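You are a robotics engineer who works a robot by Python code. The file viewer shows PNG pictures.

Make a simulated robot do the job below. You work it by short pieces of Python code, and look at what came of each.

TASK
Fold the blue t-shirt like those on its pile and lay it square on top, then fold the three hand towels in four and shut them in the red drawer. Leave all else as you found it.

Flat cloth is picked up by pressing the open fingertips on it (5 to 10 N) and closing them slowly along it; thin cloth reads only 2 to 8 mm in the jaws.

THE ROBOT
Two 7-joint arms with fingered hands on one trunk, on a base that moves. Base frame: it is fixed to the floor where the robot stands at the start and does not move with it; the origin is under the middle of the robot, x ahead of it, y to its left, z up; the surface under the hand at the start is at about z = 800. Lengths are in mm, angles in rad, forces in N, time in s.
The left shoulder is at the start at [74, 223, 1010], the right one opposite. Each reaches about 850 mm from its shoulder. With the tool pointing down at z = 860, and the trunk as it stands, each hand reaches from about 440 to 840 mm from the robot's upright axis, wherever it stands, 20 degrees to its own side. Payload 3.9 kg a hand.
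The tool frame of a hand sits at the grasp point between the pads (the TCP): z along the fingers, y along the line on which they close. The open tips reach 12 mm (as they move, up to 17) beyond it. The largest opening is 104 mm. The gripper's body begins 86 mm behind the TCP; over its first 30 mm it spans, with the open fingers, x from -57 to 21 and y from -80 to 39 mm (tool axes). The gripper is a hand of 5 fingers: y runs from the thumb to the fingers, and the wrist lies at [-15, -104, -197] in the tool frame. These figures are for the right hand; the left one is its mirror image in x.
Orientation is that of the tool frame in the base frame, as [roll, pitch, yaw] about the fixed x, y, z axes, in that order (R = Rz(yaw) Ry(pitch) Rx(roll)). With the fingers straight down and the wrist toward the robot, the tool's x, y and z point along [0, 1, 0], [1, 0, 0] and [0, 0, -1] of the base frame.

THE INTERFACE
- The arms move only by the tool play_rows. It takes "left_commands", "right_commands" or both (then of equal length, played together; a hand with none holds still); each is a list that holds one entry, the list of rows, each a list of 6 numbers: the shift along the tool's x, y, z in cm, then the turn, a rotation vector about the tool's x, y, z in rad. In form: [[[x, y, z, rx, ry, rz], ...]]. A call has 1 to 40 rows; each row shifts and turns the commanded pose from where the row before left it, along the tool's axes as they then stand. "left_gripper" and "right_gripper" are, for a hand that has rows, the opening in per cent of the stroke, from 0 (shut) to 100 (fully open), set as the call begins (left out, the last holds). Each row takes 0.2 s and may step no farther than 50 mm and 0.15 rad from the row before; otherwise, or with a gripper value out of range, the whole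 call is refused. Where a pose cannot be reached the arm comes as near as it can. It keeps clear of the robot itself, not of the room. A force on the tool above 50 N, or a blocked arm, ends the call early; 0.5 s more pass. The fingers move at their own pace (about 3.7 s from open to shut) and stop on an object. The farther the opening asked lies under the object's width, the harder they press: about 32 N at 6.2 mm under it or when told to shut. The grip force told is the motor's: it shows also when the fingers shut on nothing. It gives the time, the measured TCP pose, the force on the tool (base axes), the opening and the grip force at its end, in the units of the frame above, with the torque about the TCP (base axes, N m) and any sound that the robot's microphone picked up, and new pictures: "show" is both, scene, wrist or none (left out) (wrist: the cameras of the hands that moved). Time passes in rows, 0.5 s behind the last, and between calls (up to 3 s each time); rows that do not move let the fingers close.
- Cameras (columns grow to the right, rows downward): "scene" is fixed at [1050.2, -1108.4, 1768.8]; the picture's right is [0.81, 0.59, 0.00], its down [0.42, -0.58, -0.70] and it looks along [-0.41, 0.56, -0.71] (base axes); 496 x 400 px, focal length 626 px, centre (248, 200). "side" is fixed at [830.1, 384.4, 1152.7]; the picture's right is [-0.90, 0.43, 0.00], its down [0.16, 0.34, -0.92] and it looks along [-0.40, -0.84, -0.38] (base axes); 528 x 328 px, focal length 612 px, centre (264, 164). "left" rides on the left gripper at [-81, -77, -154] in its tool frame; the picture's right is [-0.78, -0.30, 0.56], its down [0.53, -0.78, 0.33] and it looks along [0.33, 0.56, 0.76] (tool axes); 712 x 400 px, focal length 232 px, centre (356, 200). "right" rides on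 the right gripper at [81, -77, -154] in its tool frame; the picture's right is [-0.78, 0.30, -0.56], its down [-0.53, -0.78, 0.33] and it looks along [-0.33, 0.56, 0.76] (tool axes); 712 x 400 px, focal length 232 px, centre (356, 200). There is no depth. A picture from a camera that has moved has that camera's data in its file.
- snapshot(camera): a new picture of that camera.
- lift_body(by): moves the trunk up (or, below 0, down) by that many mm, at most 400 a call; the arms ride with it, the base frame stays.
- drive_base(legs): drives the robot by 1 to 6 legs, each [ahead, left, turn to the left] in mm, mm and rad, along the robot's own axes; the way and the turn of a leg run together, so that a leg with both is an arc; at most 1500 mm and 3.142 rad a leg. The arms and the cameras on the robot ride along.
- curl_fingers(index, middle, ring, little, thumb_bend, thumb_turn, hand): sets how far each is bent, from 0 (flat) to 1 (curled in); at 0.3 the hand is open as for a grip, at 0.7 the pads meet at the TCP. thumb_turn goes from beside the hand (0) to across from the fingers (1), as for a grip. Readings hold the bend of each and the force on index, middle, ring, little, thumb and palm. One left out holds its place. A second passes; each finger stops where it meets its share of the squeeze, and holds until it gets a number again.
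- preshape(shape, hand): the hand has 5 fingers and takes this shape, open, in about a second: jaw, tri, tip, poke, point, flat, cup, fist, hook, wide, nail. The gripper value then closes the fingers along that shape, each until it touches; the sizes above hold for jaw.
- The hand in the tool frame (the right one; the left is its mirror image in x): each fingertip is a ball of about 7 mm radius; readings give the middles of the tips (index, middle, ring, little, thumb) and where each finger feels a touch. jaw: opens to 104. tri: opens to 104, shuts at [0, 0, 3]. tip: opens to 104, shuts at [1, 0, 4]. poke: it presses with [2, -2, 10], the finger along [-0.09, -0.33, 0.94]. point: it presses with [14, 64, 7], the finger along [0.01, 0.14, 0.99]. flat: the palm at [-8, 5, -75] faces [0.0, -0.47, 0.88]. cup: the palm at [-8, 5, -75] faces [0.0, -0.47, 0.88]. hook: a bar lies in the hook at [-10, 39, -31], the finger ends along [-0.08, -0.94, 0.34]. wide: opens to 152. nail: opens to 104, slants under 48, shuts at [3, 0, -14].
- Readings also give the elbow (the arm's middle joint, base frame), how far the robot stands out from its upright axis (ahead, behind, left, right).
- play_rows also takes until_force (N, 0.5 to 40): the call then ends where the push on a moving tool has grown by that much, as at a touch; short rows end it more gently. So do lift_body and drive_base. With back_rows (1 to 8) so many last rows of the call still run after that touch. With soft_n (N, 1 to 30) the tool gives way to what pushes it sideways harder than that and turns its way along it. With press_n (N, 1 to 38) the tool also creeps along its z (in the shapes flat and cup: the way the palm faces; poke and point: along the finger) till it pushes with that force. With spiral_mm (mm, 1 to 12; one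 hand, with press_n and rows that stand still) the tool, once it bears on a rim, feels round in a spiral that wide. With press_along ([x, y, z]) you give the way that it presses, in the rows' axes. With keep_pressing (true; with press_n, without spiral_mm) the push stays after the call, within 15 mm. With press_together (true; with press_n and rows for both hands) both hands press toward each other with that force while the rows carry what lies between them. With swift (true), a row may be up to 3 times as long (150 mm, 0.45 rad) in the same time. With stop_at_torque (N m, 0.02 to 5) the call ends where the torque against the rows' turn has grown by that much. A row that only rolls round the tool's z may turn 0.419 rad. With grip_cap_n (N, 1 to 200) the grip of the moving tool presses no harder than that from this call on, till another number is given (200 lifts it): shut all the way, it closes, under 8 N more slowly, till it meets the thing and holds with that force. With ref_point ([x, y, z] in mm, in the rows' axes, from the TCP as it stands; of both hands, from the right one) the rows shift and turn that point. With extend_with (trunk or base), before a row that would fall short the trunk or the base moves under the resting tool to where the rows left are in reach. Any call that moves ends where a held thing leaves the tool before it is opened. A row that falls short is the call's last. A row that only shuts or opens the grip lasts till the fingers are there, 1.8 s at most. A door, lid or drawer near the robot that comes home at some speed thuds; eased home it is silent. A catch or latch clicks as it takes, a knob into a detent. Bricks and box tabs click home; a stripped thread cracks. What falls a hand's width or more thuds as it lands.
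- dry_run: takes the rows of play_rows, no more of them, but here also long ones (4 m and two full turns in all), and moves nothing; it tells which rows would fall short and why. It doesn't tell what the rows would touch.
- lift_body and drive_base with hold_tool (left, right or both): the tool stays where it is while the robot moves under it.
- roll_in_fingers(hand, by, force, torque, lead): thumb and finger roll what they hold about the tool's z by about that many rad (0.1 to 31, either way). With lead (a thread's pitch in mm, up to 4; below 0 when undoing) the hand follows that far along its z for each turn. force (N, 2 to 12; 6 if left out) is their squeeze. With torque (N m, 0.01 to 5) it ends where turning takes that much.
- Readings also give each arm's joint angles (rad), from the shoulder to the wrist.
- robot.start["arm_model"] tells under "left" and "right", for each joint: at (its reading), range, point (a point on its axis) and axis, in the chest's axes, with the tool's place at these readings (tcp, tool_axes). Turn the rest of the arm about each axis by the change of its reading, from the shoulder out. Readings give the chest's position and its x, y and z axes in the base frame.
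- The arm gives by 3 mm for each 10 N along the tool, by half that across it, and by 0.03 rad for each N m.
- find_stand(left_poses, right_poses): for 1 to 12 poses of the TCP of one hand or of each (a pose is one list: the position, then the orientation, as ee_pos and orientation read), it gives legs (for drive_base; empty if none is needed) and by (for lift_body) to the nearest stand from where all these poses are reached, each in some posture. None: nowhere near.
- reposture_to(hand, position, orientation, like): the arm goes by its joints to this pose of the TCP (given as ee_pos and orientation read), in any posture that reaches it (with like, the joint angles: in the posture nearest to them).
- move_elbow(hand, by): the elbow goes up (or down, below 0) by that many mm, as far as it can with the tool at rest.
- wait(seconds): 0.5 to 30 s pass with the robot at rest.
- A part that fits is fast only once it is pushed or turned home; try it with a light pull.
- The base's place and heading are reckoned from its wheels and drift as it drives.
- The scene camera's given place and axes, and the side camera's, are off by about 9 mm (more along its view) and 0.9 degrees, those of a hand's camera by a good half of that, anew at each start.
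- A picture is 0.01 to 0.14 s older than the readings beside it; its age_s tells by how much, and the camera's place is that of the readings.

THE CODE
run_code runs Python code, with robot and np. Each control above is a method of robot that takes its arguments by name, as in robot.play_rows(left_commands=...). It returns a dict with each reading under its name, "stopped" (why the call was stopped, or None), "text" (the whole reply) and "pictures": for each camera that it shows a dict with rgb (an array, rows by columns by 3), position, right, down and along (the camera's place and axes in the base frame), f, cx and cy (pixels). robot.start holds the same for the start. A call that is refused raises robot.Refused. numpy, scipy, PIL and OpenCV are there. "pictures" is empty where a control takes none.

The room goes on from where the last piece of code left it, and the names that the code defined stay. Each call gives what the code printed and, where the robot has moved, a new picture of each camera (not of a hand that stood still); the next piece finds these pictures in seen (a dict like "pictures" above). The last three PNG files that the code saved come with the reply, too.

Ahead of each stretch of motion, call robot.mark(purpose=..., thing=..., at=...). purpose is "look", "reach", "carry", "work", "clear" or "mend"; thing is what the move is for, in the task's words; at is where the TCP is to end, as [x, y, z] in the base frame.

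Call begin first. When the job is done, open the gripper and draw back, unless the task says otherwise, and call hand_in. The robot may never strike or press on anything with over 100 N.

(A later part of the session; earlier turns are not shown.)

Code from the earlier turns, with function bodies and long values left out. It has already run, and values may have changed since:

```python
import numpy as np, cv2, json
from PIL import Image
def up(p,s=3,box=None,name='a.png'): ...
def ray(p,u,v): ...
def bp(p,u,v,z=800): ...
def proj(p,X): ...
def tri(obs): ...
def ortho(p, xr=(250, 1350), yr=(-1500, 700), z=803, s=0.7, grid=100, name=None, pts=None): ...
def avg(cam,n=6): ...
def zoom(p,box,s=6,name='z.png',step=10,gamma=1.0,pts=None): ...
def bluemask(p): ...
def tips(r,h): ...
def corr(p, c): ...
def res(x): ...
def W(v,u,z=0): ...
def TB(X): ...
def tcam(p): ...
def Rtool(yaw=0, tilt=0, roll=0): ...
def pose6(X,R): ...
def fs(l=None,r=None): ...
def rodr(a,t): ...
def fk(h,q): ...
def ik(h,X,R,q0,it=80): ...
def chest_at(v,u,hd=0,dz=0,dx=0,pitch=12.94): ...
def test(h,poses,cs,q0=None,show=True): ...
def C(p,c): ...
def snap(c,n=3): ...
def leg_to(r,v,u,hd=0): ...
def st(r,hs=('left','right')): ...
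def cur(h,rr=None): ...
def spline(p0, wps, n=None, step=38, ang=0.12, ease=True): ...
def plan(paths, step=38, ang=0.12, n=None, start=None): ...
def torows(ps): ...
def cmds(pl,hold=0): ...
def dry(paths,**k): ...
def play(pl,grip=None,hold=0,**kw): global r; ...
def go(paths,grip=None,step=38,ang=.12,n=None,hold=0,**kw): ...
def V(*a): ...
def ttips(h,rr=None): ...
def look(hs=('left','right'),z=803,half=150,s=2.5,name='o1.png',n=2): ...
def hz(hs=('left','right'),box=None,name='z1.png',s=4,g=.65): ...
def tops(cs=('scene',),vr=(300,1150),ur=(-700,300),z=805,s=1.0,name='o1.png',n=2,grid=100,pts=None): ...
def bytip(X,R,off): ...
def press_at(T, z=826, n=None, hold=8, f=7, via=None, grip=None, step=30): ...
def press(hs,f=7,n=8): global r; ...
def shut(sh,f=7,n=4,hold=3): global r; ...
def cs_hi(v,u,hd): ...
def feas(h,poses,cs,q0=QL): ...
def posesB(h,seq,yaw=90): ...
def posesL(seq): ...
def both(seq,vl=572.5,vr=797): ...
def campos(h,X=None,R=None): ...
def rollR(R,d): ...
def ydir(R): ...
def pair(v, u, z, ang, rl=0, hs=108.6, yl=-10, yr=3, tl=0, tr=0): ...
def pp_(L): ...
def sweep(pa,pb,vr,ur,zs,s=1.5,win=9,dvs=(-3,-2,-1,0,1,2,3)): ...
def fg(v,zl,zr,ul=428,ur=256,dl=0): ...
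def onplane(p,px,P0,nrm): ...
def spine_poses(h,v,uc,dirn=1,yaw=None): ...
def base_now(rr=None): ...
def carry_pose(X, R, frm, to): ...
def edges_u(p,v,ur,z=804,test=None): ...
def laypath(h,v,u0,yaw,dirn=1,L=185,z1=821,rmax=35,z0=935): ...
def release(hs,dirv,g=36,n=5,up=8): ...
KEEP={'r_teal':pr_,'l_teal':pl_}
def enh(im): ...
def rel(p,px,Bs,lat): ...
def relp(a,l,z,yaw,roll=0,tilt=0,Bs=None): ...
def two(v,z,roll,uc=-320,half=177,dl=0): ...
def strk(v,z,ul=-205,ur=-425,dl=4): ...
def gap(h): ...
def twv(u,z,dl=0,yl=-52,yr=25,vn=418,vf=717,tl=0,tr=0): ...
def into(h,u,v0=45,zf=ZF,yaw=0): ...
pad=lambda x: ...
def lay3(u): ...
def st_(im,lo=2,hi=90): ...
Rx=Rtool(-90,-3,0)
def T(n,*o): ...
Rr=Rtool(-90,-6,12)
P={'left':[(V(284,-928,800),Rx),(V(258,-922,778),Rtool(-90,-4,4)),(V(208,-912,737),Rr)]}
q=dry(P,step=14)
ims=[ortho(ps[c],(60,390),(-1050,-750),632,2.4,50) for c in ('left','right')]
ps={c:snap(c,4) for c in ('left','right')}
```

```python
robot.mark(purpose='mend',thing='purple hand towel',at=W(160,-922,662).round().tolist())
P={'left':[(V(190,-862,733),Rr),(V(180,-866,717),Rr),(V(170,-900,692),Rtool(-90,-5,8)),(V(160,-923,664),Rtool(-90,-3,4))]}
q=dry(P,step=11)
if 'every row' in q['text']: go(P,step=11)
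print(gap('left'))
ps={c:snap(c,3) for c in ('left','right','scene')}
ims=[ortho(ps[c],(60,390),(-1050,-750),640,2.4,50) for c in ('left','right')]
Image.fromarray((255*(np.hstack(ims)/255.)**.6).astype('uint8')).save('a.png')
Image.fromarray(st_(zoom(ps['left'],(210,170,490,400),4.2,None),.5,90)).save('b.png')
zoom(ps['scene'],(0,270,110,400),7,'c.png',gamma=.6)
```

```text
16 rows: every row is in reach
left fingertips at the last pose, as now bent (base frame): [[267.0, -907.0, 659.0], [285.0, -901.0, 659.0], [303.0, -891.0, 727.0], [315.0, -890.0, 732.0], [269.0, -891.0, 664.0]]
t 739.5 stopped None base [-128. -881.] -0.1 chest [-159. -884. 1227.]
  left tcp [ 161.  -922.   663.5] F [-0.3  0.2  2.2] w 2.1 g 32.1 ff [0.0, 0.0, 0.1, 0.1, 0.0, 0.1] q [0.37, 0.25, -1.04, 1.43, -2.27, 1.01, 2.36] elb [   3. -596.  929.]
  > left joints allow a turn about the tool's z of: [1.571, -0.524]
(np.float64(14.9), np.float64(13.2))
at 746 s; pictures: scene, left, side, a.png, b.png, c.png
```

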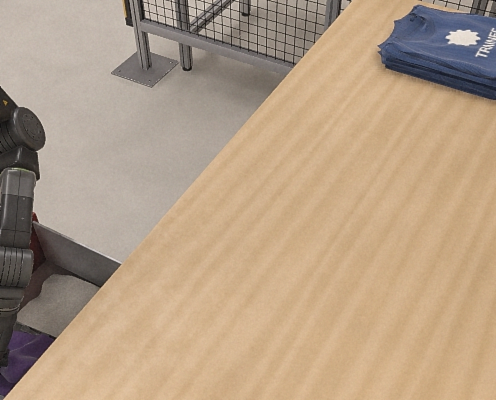

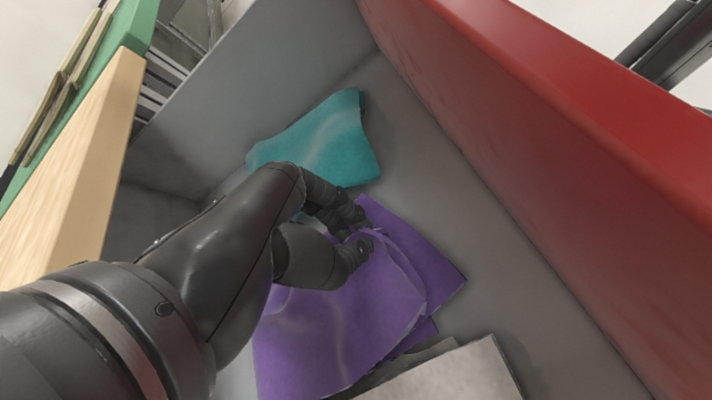

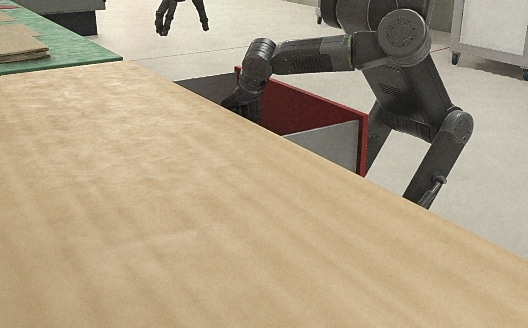

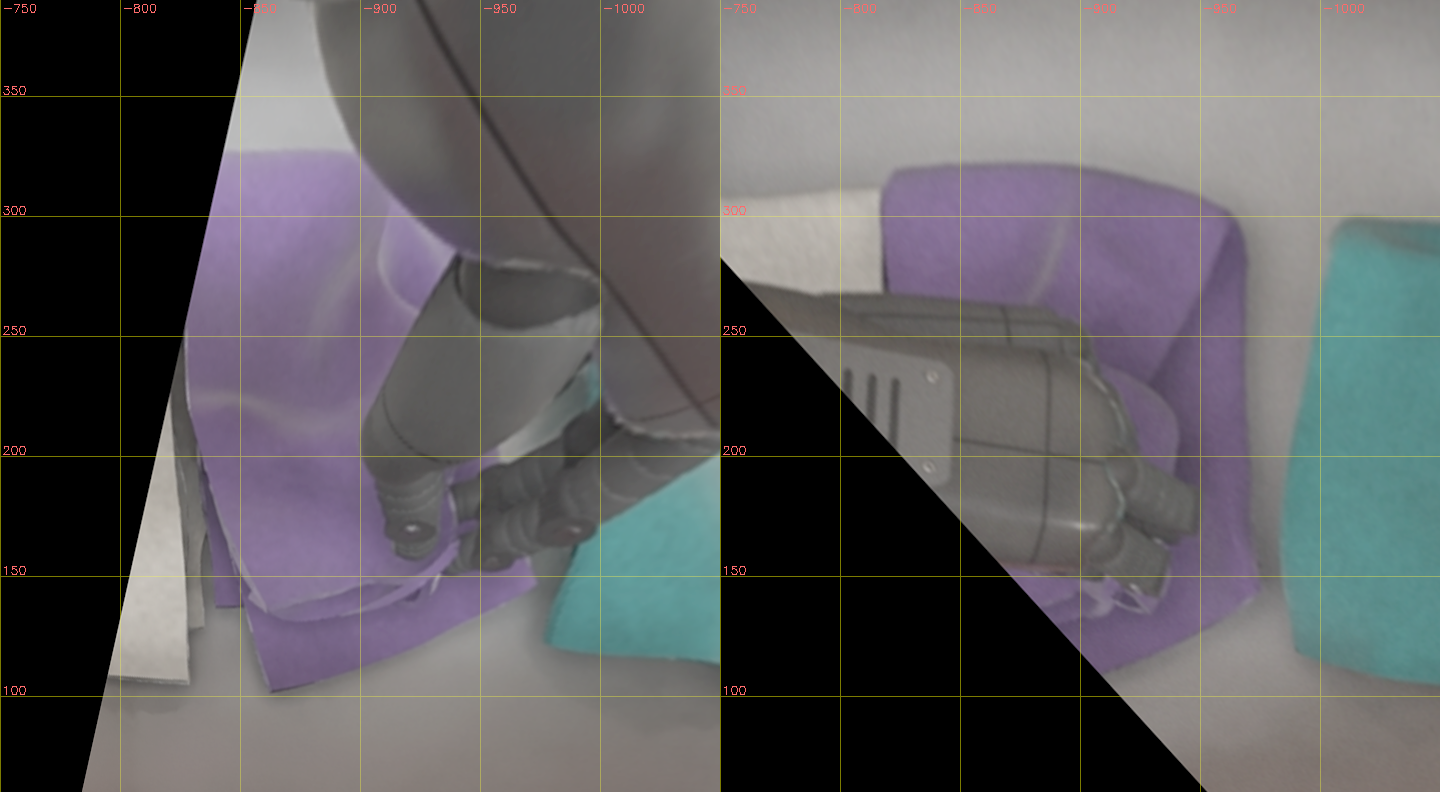

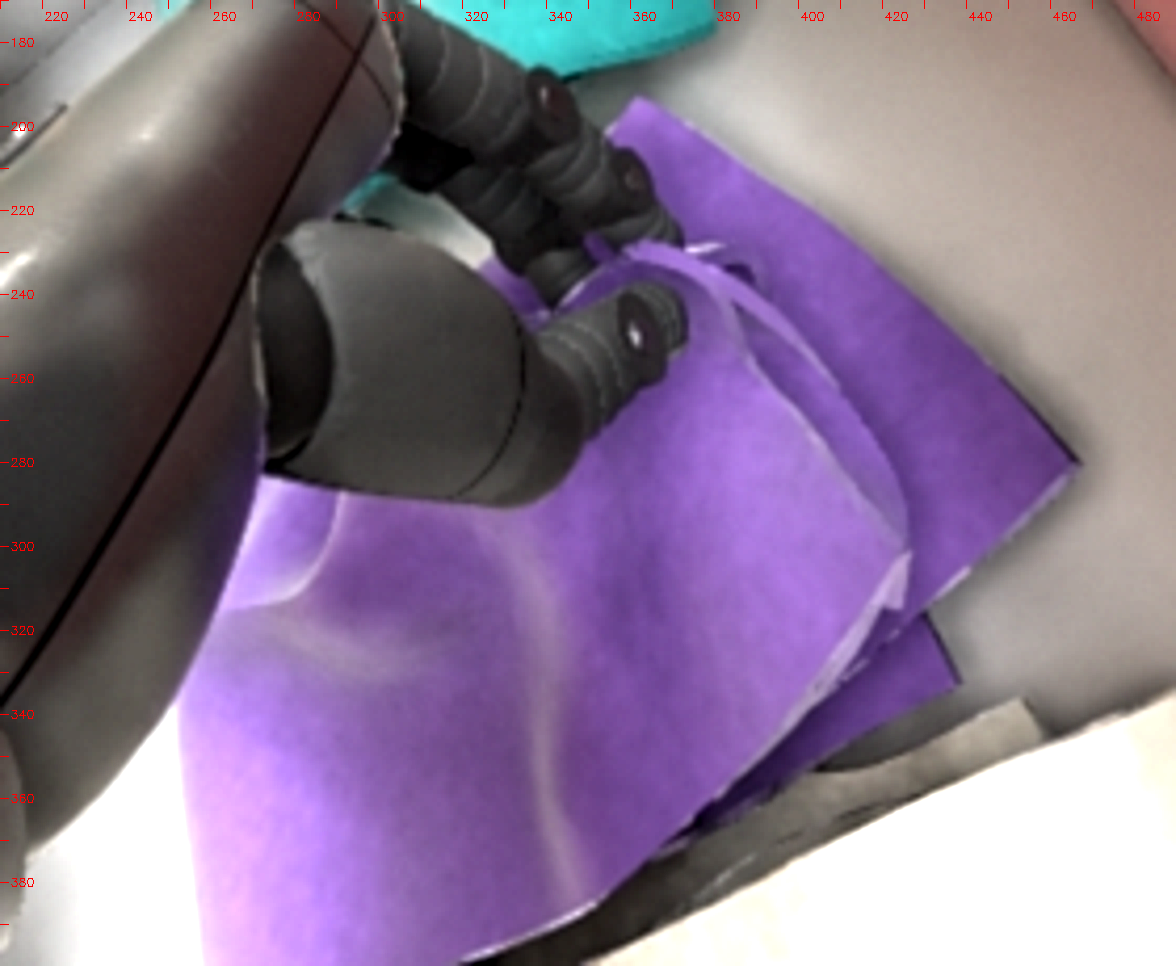

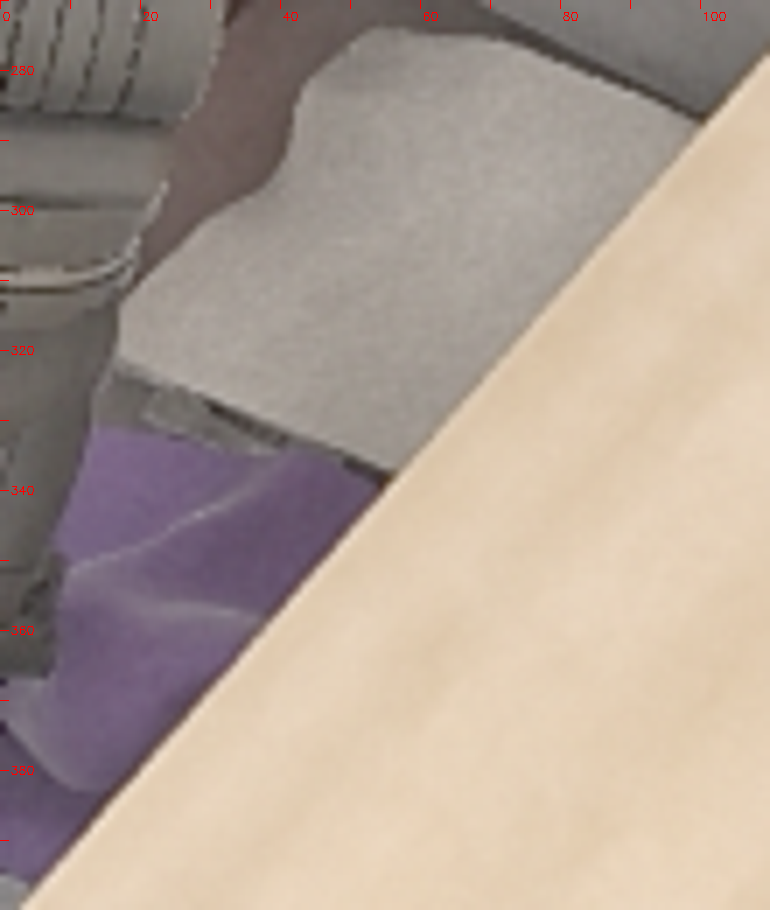

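```python
robot.mark(purpose='mend',thing='purple hand towel',at=W(151,-948,666).round().tolist())
Rz=Rtool(-90,-3,3)
go({'left':[(V(151,-928,664),Rz)]},n=3)
go({'left':[(V(151,-948,666),Rz)]},grip=52,n=8,hold=1)
print(ttips('left').round())
ps={c:snap(c,3) for c in ('left','right','scene')}
ims=[ortho(ps[c],(60,390),(-1050,-750),642,2.4,50) for c in ('left','right')]
Image.fromarray((255*(np.hstack(ims)/255.)**.6).astype('uint8')).save('a.png')
Image.fromarray(st_(zoom(ps['left'],(210,170,490,400),4.2,None),.5,90)).save('b.png')
```

```text
t 748.0 stopped None base [-128. -881.] -0.1 chest [-159. -884. 1227.]
  left tcp [ 150.1 -927.4  663.7] F [0.1 0.4 0.5] w 2.1 g 32.0 ff [0.1, 0.1, 0.0, 0.1, 0.0, 0.0] q [0.34, 0.25, -1.04, 1.45, -2.28, 1.0, 2.38] elb [  -4. -596.  926.]
  > left joints allow a turn about the tool's z of: [1.745, -0.524]
t 750.4 stopped None base [-128. -881.] -0.1 chest [-159. -885. 1227.]
  left tcp [ 151.5 -948.4  665.2] F [0.  0.1 0.7] w 54.5 g 0.2 ff [0.0, 0.0, 0.0, 0.0, 0.0, 0.0] q [0.36, 0.19, -1.05, 1.42, -2.3, 1.0, 2.38] elb [   1. -613.  925.]
  > left joints allow a turn about the tool's z of: [1.571, -0.524]
[[ 142. -981.  659.]
 [ 160. -982.  659.]
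 [ 179. -944.  719.]
 [ 191. -943.  725.]
 [ 152. -913.  664.]]
at 757 s; pictures: scene, left, side, a.png, b.png
```

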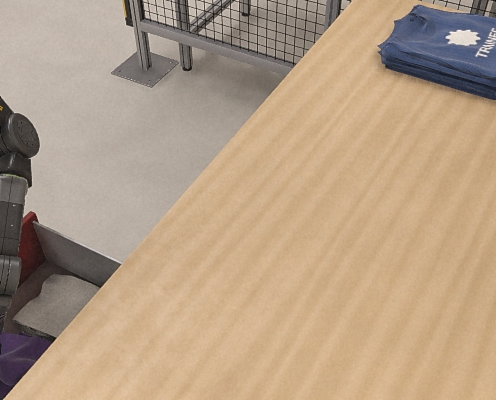

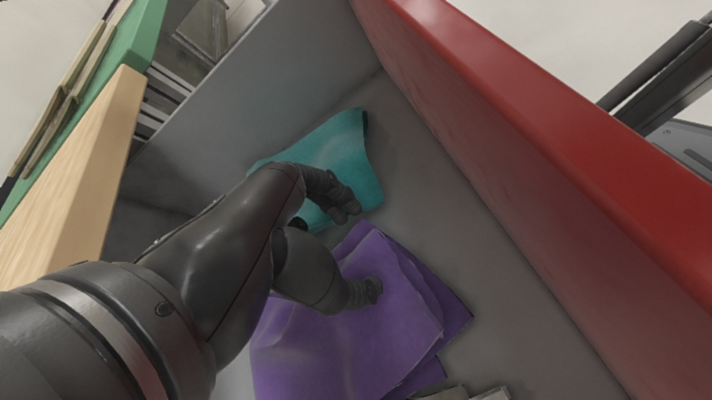

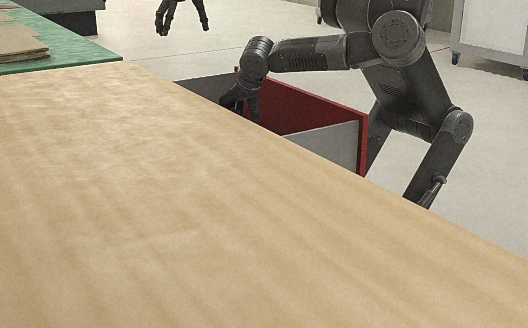

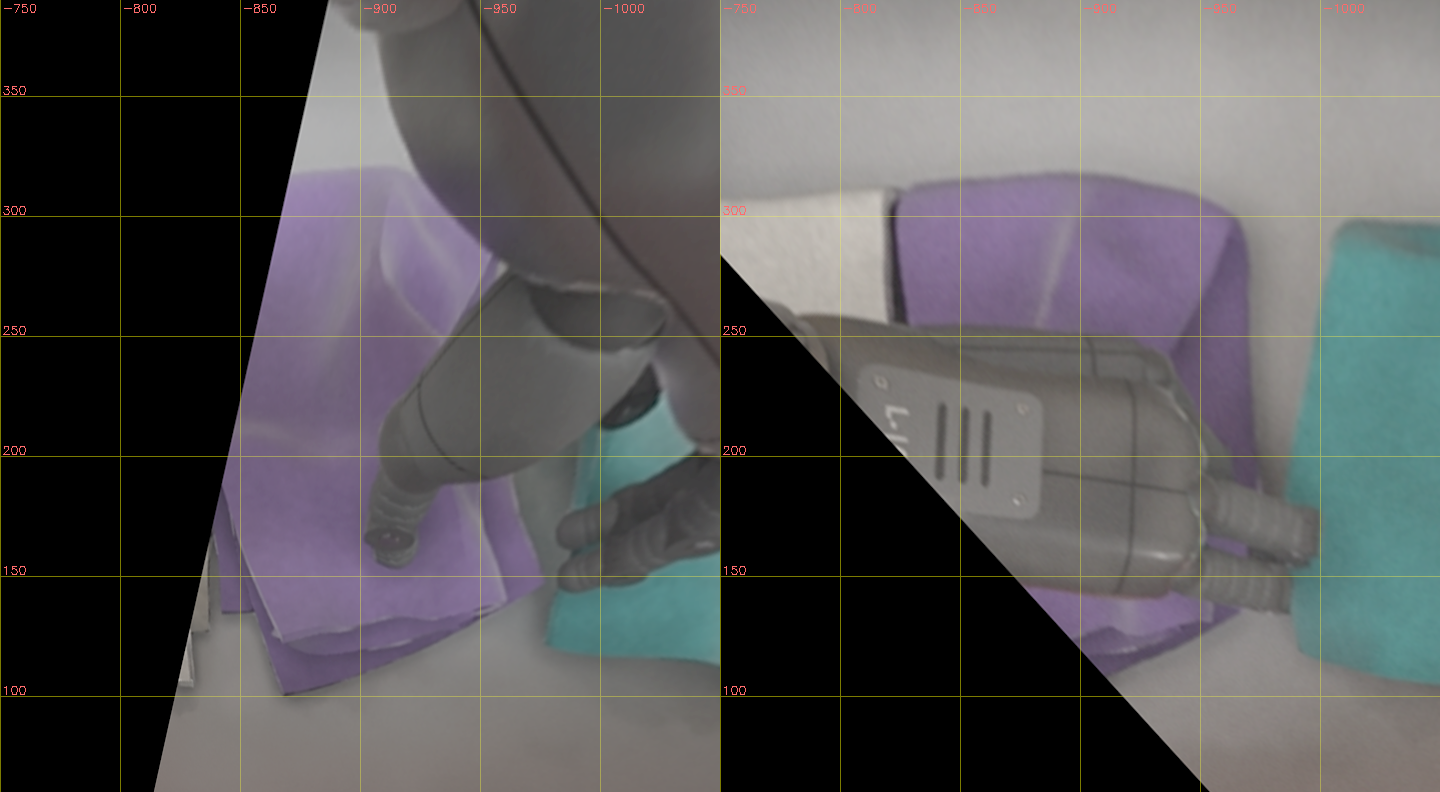

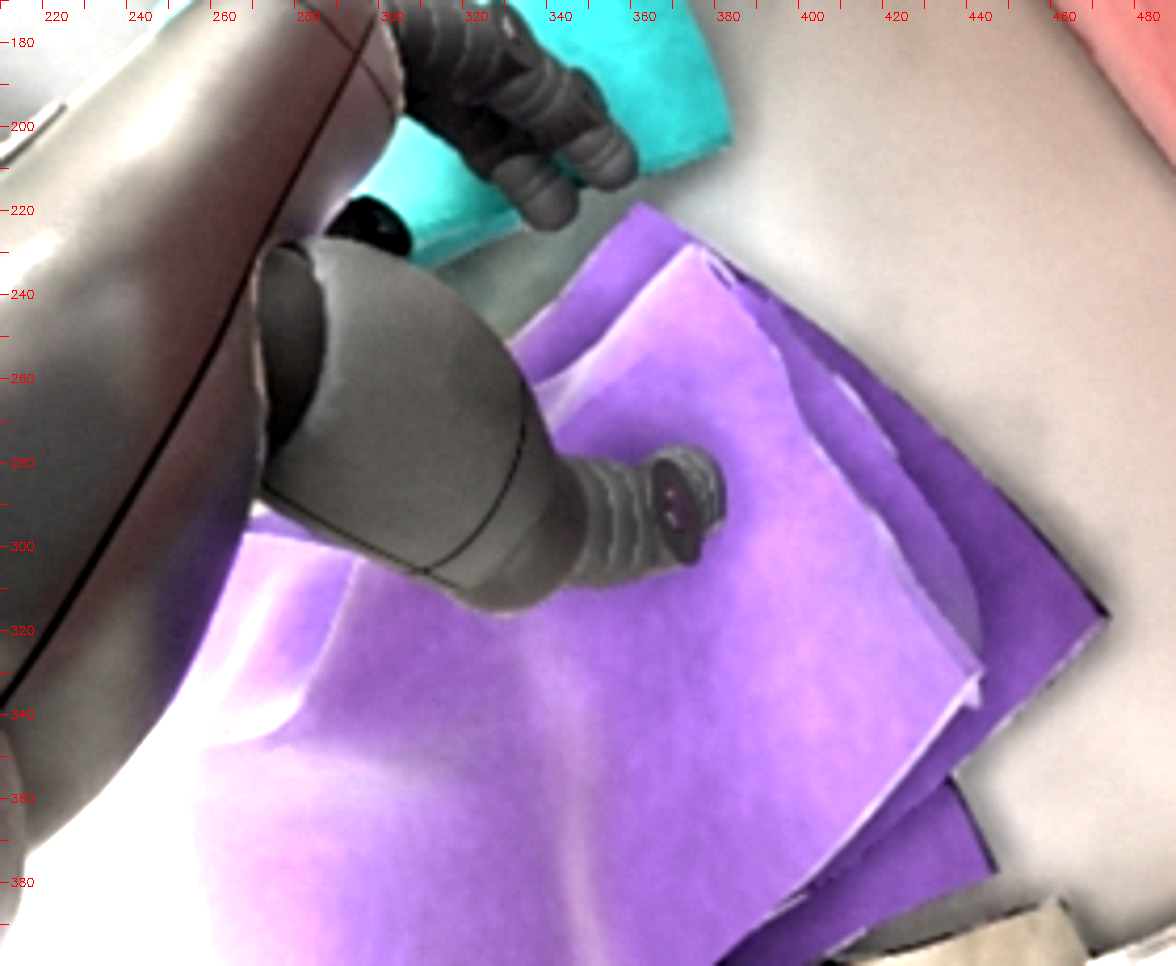

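```python
robot.mark(purpose='clear',thing='purple hand towel',at=W(190,-900,790).round().tolist())
P={'left':[(V(152,-946,705),Rz),(V(190,-900,790),Rtool(-70,0,0))]}
q=dry(P,step=25)
if 'every row' in q['text']: go(P,step=22)
ps={c:snap(c,5) for c in ('left','right')}
KEEP['lay6']=ps
ims=[ortho(ps[c],(60,390),(-1050,-750),650,2.4,50) for c in ('left','right')]
Image.fromarray((255*(np.hstack(ims)/255.)**.6).astype('uint8')).save('a.png')
Image.fromarray(st_(zoom(ps['left'],(290,150,530,370),4.6,None),.5,90)).save('b.png')
Image.fromarray(st_(zoom(ps['right'],(0,60,220,290),4.6,None),.5,90)).save('c.png')
```

```text
7 rows: every row is in reach
left fingertips at the last pose, as now bent (base frame): [[308.0, -904.0, 787.0], [324.0, -895.0, 787.0], [319.0, -851.0, 846.0], [329.0, -845.0, 853.0], [285.0, -838.0, 788.0]]
t 760.2 stopped None base [-128. -881.] -0.1 chest [-159. -884. 1228.]
  left tcp [ 189.1 -899.7  791.1] F [-0.2  0.   0.6] w 54.5 g 0.0 ff [0.0, 0.1, 0.0, 0.0, 0.0, 0.0] q [0.3, 0.35, -0.84, 1.91, -2.5, 1.2, 2.84] elb [ -17. -561.  931.]
  > left joints allow a turn about the tool's z of: [5.585, -0.349]
at 767 s; pictures: scene, left, side, a.png, b.png, c.png
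```

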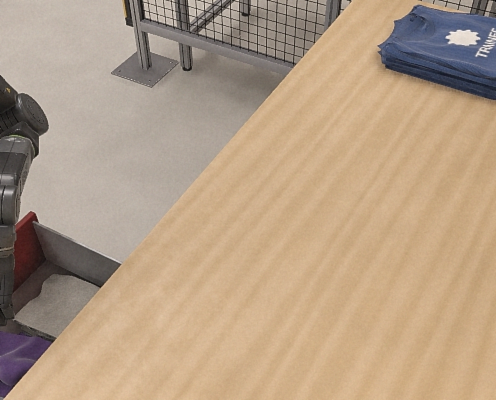

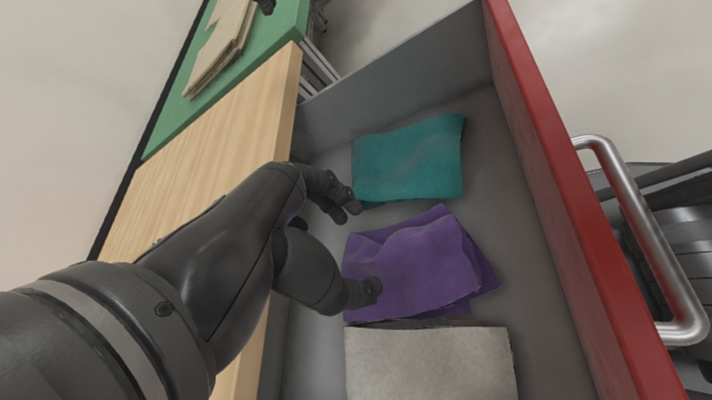

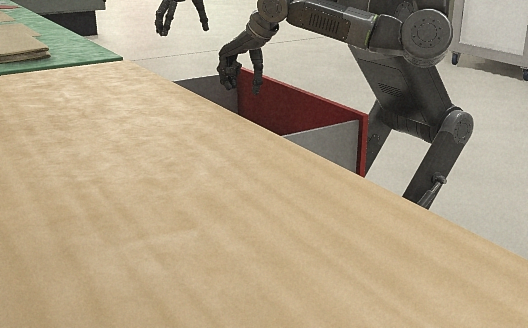

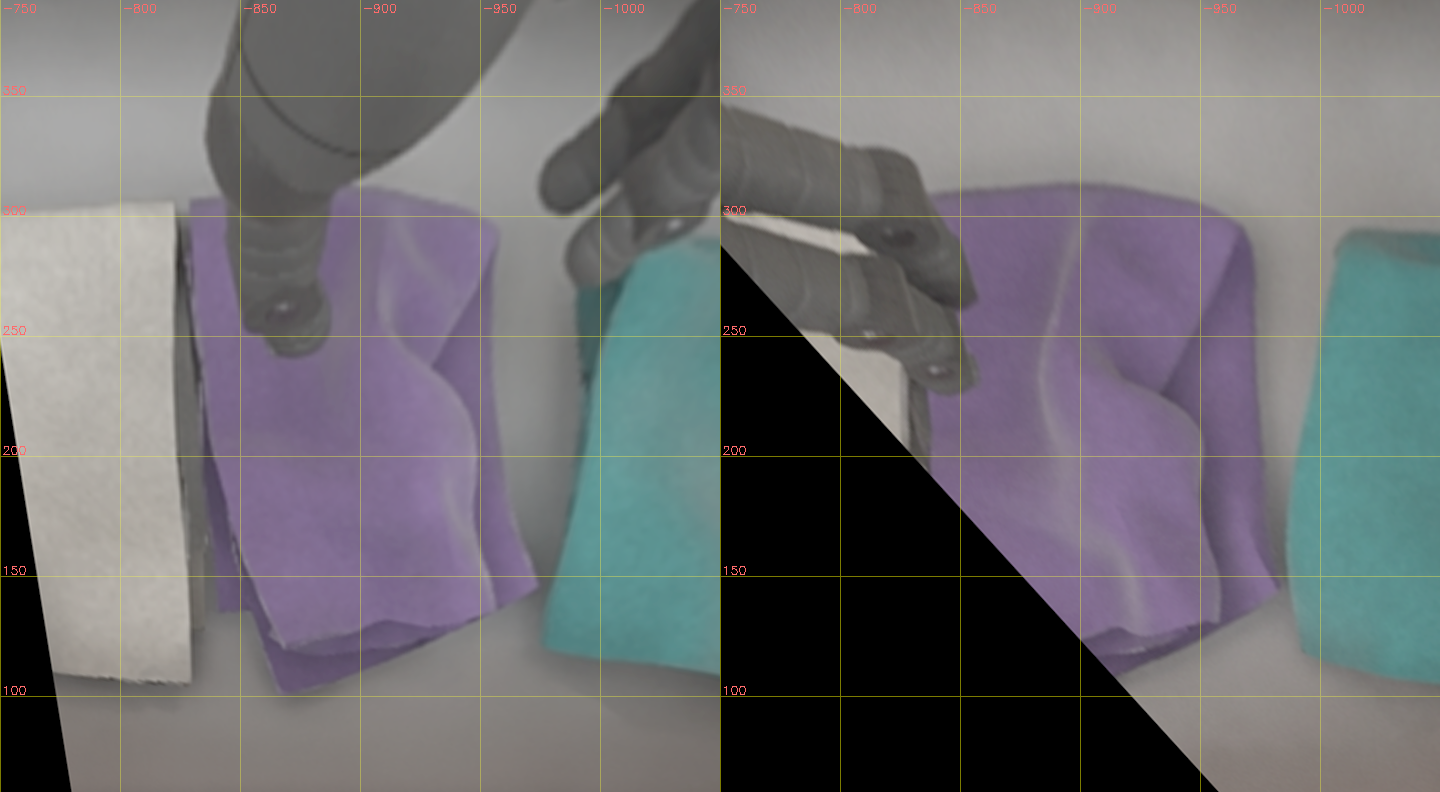

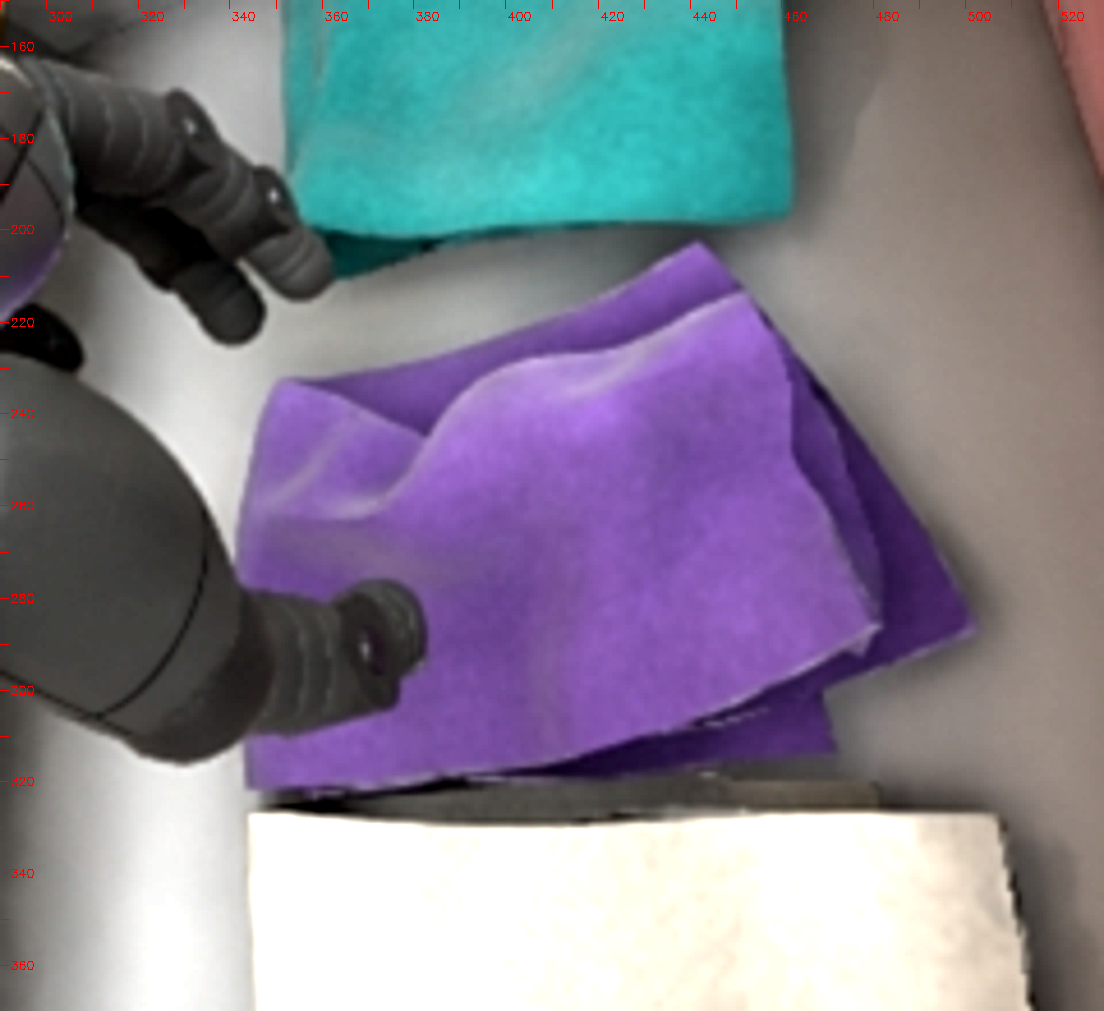

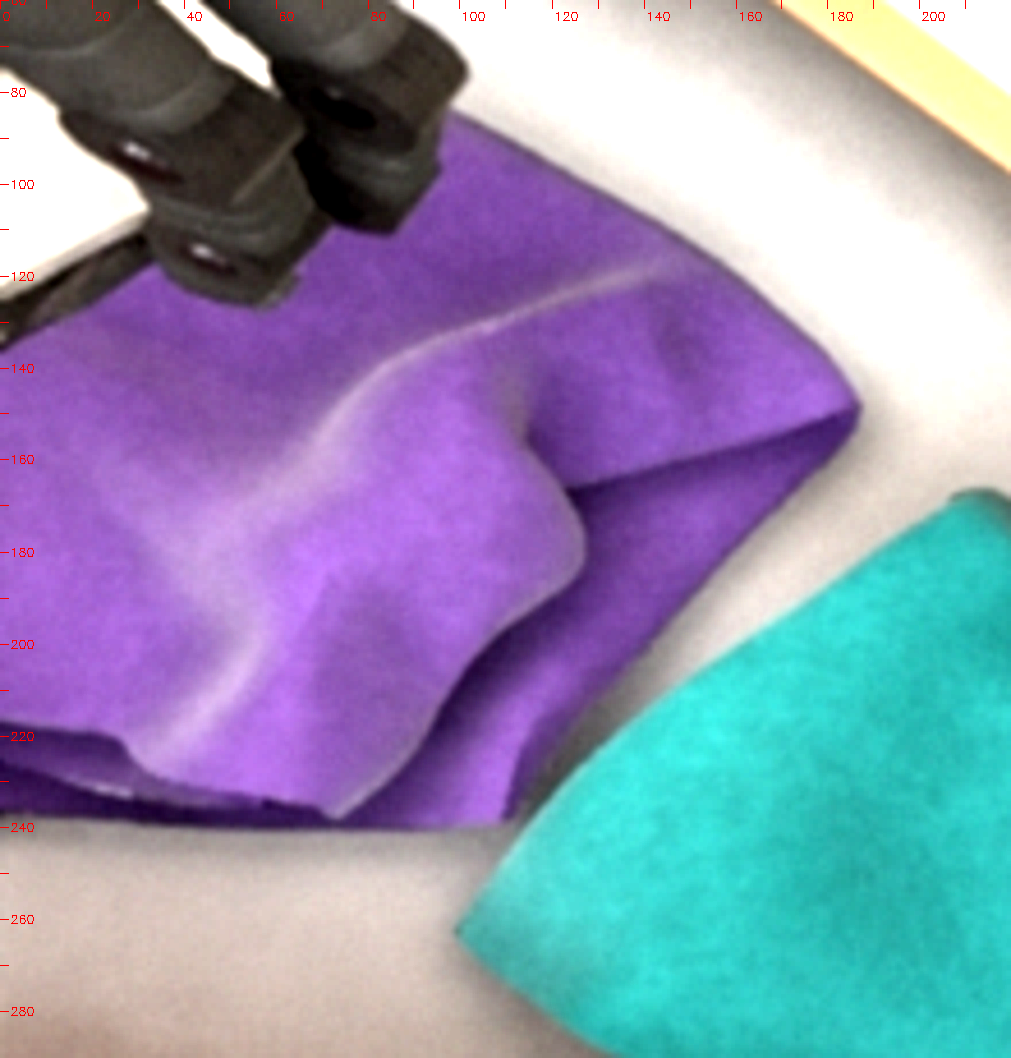

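```python
A,B=ps['left'],ps['right']
print(np.round(A['position']),np.round(B['position']))
T('near right top',(A,452,214),(B,73,238))
T('end kink',(A,462,250),(B,26,220))
T('lower right',(A,442,203),(B,110,239))
T('crease entry',(A,383,245),(B,123,167))
T('far right',(A,352,233),(B,187,149))
T('bulge',(A,400,229),(B,125,180))
T('ridge far',(A,372,261),(B,105,135))
pa=snap('left',10)
Image.fromarray(st_(zoom(pa,(420,190,520,325),9,None),.5,93)).save('b.png')
pc=snap('scene',8);Image.fromarray(st_(zoom(pc,(0,315,65,400),12,None),.5,70)).save('c.png')
```

```text
[  83. -852.  950.] [  113. -1094.  1036.]
near right top [ 133. -956.  649.] [array([ 2.1, -0.7]), array([ 1.6, -2.2])]
end kink [ 132. -911.  641.] [array([ 1.7, -0.4]), array([ 1.4, -1.8])]
lower right [ 147. -979.  637.] [array([ 1.2, -0.4]), array([ 0.8, -1.3])]
crease entry [ 231. -931.  650.] [array([ 3.7, -1.3]), array([ 1.5, -4.1])]
far right [ 302. -963.  634.] [array([ 0.3, -0.1]), array([ 0.1, -0.3])]
bulge [ 209. -948.  652.] [array([-1.3,  0.4]), array([-0.7,  1.3])]
ridge far [ 242. -905.  674.] [array([0.1, 0. ]), array([ 0. , -0.1])]
at 781 s; pictures: b.png, c.png
```

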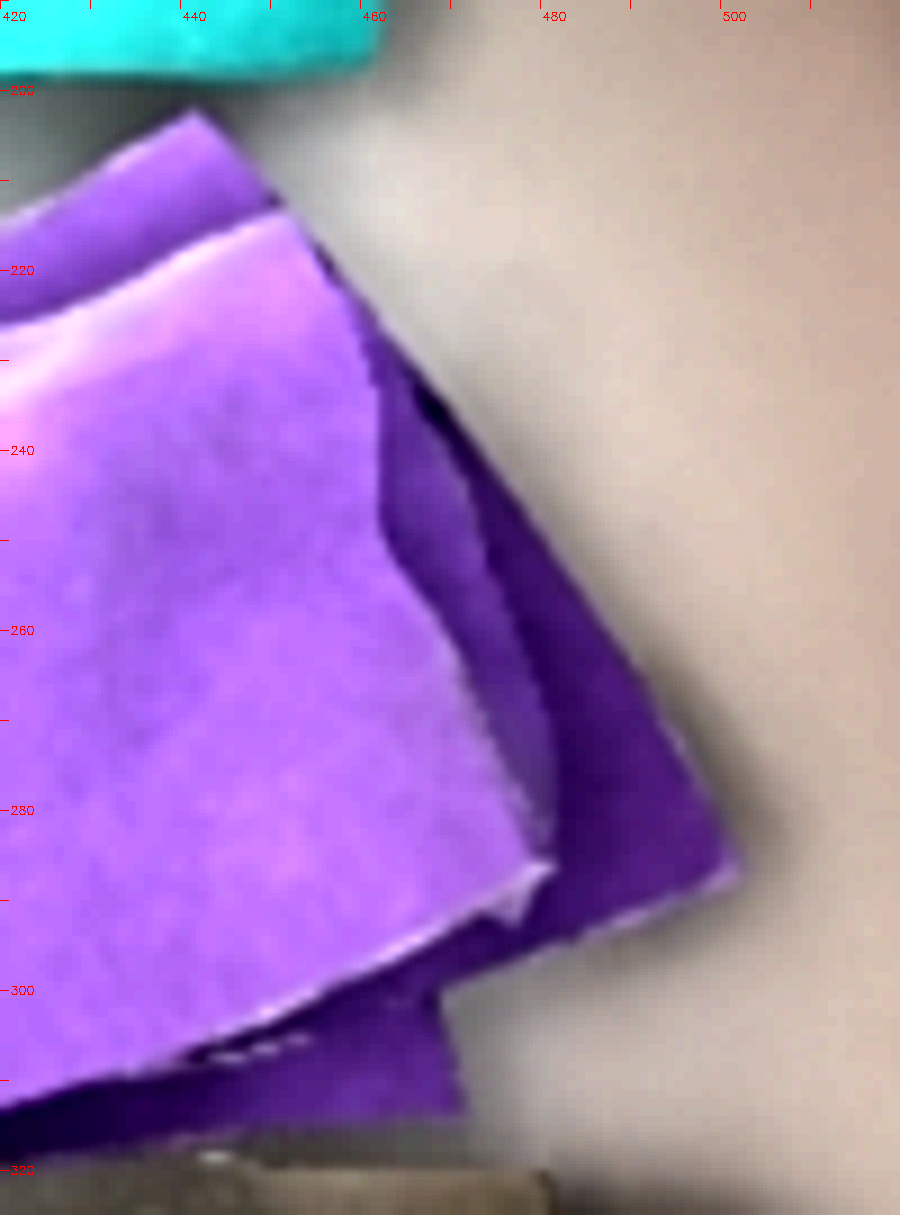

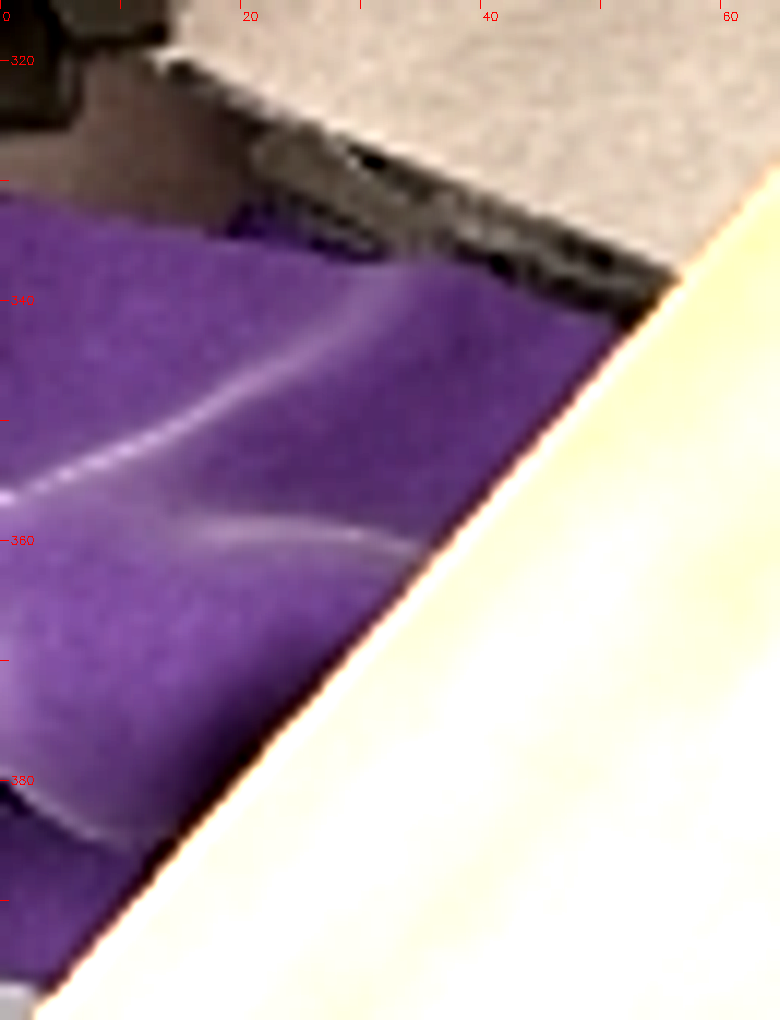

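```python
pb=snap('right',10)
Image.fromarray(st_(zoom(pb,(0,195,120,255),11,None,gamma=.7),.5,75)).save('a.png')
for n,pxs in [('second',[(466,232),(473,248),(477,262),(481,280)]),('top',[(461,232),(462,250),(471,265),(480,286)]),('third',[(465,230),(478,247),(491,266),(502,287)])]:
  for px in pxs:
    print(n,px,[(z,proj(pb,bp(pa,*px,z))[0].round(0).tolist()) for z in (630,640,650,660,670)],bp(pa,*px,645).round())
for ro in (10,20):
  for yw in (-165,-180):
    Ry=Rtool(yw,0,ro)
    print(yw,ro);dry({'left':[(V(170,-900,760),Rtool(-125,0,ro/2)),(V(135,-895,700),Ry),(V(135,-895,652),Ry),(V(160,-885,730),Ry),(V(140,-875,660),Ry)]})
```

```text
second (466, 232) [(630, [53.0, 235.0]), (640, [45.0, 233.0]), (650, [37.0, 231.0]), (660, [27.0, 229.0]), (670, [17.0, 226.0])] [ 125. -931.  645.]
second (473, 248) [(630, [26.0, 229.0]), (640, [18.0, 227.0]), (650, [9.0, 224.0]), (660, [-1.0, 222.0]), (670, [-12.0, 219.0])] [ 121. -911.  645.]
second (477, 262) [(630, [6.0, 222.0]), (640, [-3.0, 220.0]), (650, [-13.0, 217.0]), (660, [-23.0, 214.0]), (670, [-34.0, 212.0])] [ 120. -895.  645.]
second (481, 280) [(630, [-20.0, 212.0]), (640, [-29.0, 209.0]), (650, [-39.0, 207.0]), (660, [-49.0, 204.0]), (670, [-61.0, 201.0])] [ 120. -875.  645.]
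top (461, 232) [(630, [60.0, 231.0]), (640, [52.0, 229.0]), (650, [43.0, 227.0]), (660, [34.0, 225.0]), (670, [24.0, 222.0])] [ 130. -932.  645.]
top (462, 250) [(630, [38.0, 219.0]), (640, [30.0, 217.0]), (650, [21.0, 214.0]), (660, [12.0, 212.0]), (670, [1.0, 209.0])] [ 133. -910.  645.]
top (471, 265) [(630, [10.0, 215.0]), (640, [1.0, 213.0]), (650, [-8.0, 210.0]), (660, [-18.0, 208.0]), (670, [-29.0, 205.0])] [ 127. -892.  645.]
top (480, 286) [(630, [-25.0, 207.0]), (640, [-34.0, 204.0]), (650, [-44.0, 202.0]), (660, [-55.0, 199.0]), (670, [-66.0, 196.0])] [ 122. -869.  645.]
third (465, 230) [(630, [57.0, 236.0]), (640, [49.0, 234.0]), (650, [40.0, 232.0]), (660, [31.0, 229.0]), (670, [21.0, 227.0])] [ 125. -934.  645.]
third (478, 247) [(630, [21.0, 234.0]), (640, [12.0, 231.0]), (650, [3.0, 229.0]), (660, [-7.0, 227.0]), (670, [-18.0, 224.0])] [ 115. -912.  645.]
third (491, 266) [(630, [-17.0, 230.0]), (640, [-26.0, 228.0]), (650, [-36.0, 225.0]), (660, [-47.0, 222.0]), (670, [-59.0, 219.0])] [ 107. -889.  645.]
third (502, 287) [(630, [-55.0, 223.0]), (640, [-65.0, 221.0]), (650, [-75.0, 218.0]), (660, [-87.0, 215.0]), (670, [-99.0, 212.0])] [ 101. -867.  645.]
-165 10
22 rows: every row is in reach
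left fingertips at the last pose, as now bent (base frame): [[215.0, -854.0, 650.0], [222.0, -871.0, 650.0], [256.0, -875.0, 715.0], [260.0, -885.0, 722.0], [282.0, -837.0, 663.0]]
-180 10
25 rows: every row is in reach
left fingertips at the last pose, as now bent (base frame): [[215.0, -845.0, 650.0], [217.0, -863.0, 650.0], [249.0, -875.0, 715.0], [250.0, -886.0, 722.0], [284.0, -846.0, 663.0]]
-165 20
22 rows: every row is in reach
left fingertips at the last pose, as now bent (base frame): [[218.0, -853.0, 645.0], [224.0, -870.0, 645.0], [247.0, -878.0, 714.0], [250.0, -889.0, 721.0], [281.0, -838.0, 669.0]]
-180 20
25 rows: every row is in reach
left fingertips at the last pose, as now bent (base frame): [[218.0, -845.0, 644.0], [220.0, -863.0, 644.0], [240.0, -877.0, 714.0], [240.0, -888.0, 721.0], [283.0, -846.0, 669.0]]
at 791 s; pictures: scene, side, a.png
```

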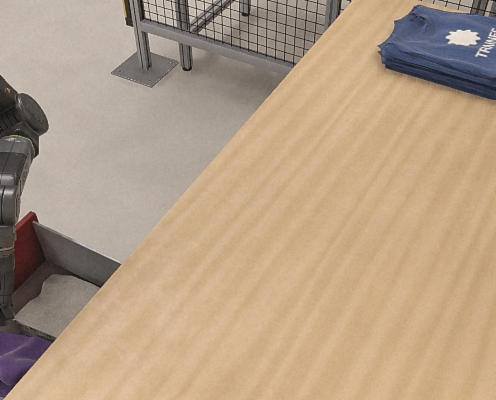

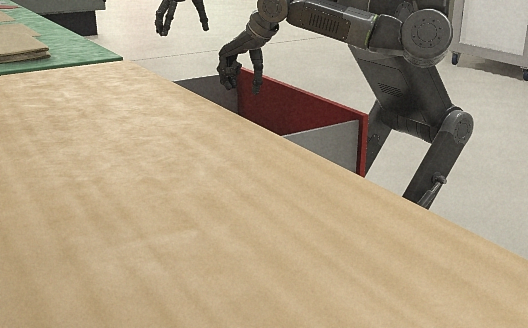

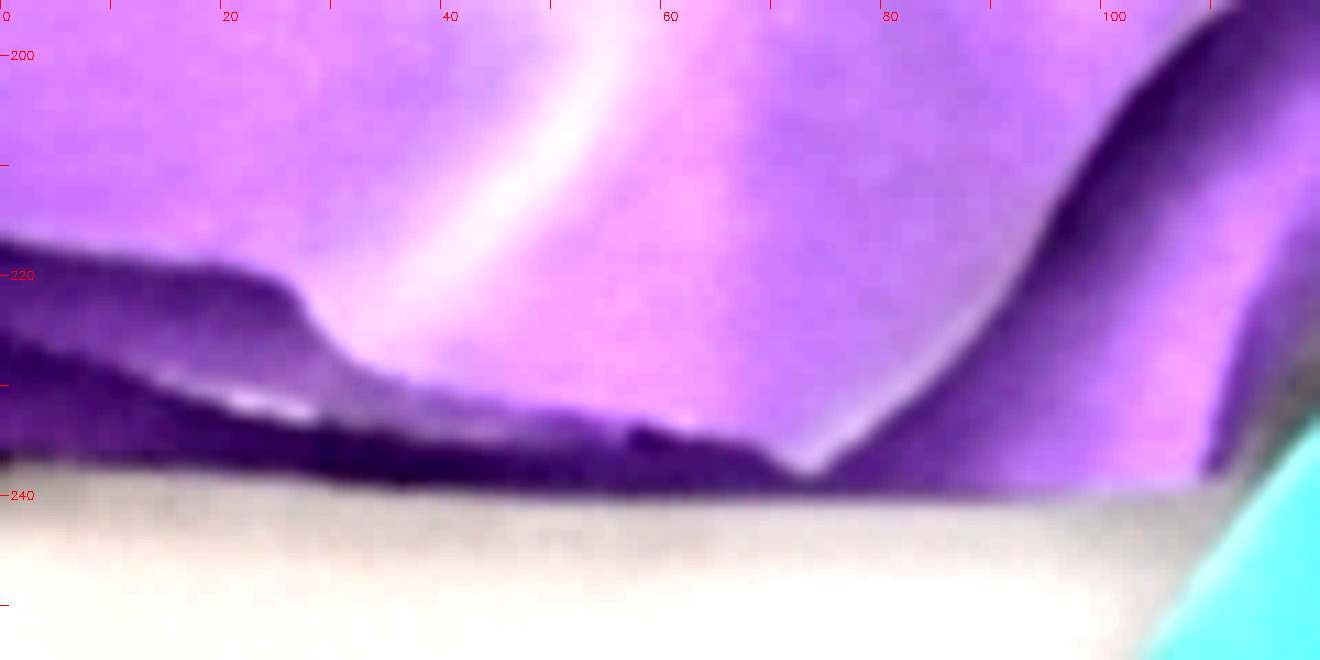

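```python
Rs=Rtool(-92,9,0)
P={'left':[(V(232,-904,730),Rs),(V(250,-904,690),Rs),(V(251,-904,668),Rs)]}
q=dry({'left':P['left']+[(V(251,-925,652),Rs),(V(240,-925,700),Rs)]},step=20)
if 'every row' in q['text']:
    robot.mark(purpose='mend',thing='purple hand towel',at=W(251,-923,655).round().tolist())
    go(P,grip=35,step=18)
    print(ttips('left').round())
    press(['left'],4,6)
    print(ttips('left').round())
    r=robot.play_rows(left_commands=[[[0,0.27,0,0,0,0]]*7+[[0.]*6]*1],left_gripper=72,press_n=4);st(r,['left'])
    print(ttips('left').round())
ps={c:snap(c,3) for c in ('left','right')}
ims=[ortho(ps[c],(60,390),(-1050,-750),648,2.4,50) for c in ('left','right')]
Image.fromarray((255*(np.hstack(ims)/255.)**.6).astype('uint8')).save('a.png')
Image.fromarray(st_(zoom(ps['left'],(270,130,600,400),3.6,None),.5,90)).save('b.png')
```

```text
13 rows: every row is in reach
left fingertips at the last pose, as now bent (base frame): [[349.0, -922.0, 695.0], [367.0, -921.0, 698.0], [370.0, -880.0, 758.0], [379.0, -878.0, 767.0], [352.0, -853.0, 697.0]]
t 796.0 stopped None base [-128. -881.] -0.1 chest [-158. -884. 1228.]
  left tcp [ 251.3 -904.3  667.9] F [ 0.  -0.4  0.8] w 34.5 g 0.0 ff [0.0, 0.0, 0.0, 0.0, 0.0, 0.1] q [0.44, 0.24, -0.96, 1.29, -2.17, 0.87, 2.06] elb [  27. -596.  940.]
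  > left joints allow a turn about the tool's z of: [1.745, -0.698]
[[ 243. -930.  662.]
 [ 261. -929.  665.]
 [ 267. -898.  726.]
 [ 278. -898.  734.]
 [ 252. -878.  665.]]
t 798.1 stopped None base [-128. -881.] -0.1 chest [-158. -884. 1228.]
  left tcp [ 252.9 -903.5  660.2] F [-0.1 -0.3  0.6] w 34.5 g 0.3 ff [0.0, 0.0, 0.0, 0.0, 0.1, 0.1] q [0.44, 0.23, -0.96, 1.26, -2.16, 0.86, 2.04] elb [  26. -599.  940.]
  > left joints allow a turn about the tool's z of: [1.571, -0.698]
[[ 244. -929.  654.]
 [ 263. -928.  658.]
 [ 269. -898.  718.]
 [ 280. -897.  726.]
 [ 254. -878.  657.]]
t 800.4 stopped None base [-128. -881.] -0.1 chest [-158. -885. 1228.]
  left tcp [ 254.1 -922.9  649.7] F [-0.  -0.2  1.4] w 76.6 g 0.0 ff [0.0, 0.0, 0.1, 0.0, 0.1, 0.0] q [0.45, 0.17, -0.98, 1.18, -2.17, 0.83, 2.02] elb [  31. -620.  938.]
  > left joints allow a turn about the tool's z of: [1.222, -0.524]
[[ 245. -966.  644.]
 [ 263. -968.  647.]
 [ 270. -917.  708.]
 [ 281. -916.  716.]
 [ 256. -877.  647.]]
at 805 s; pictures: scene, left, side, a.png, b.png
```

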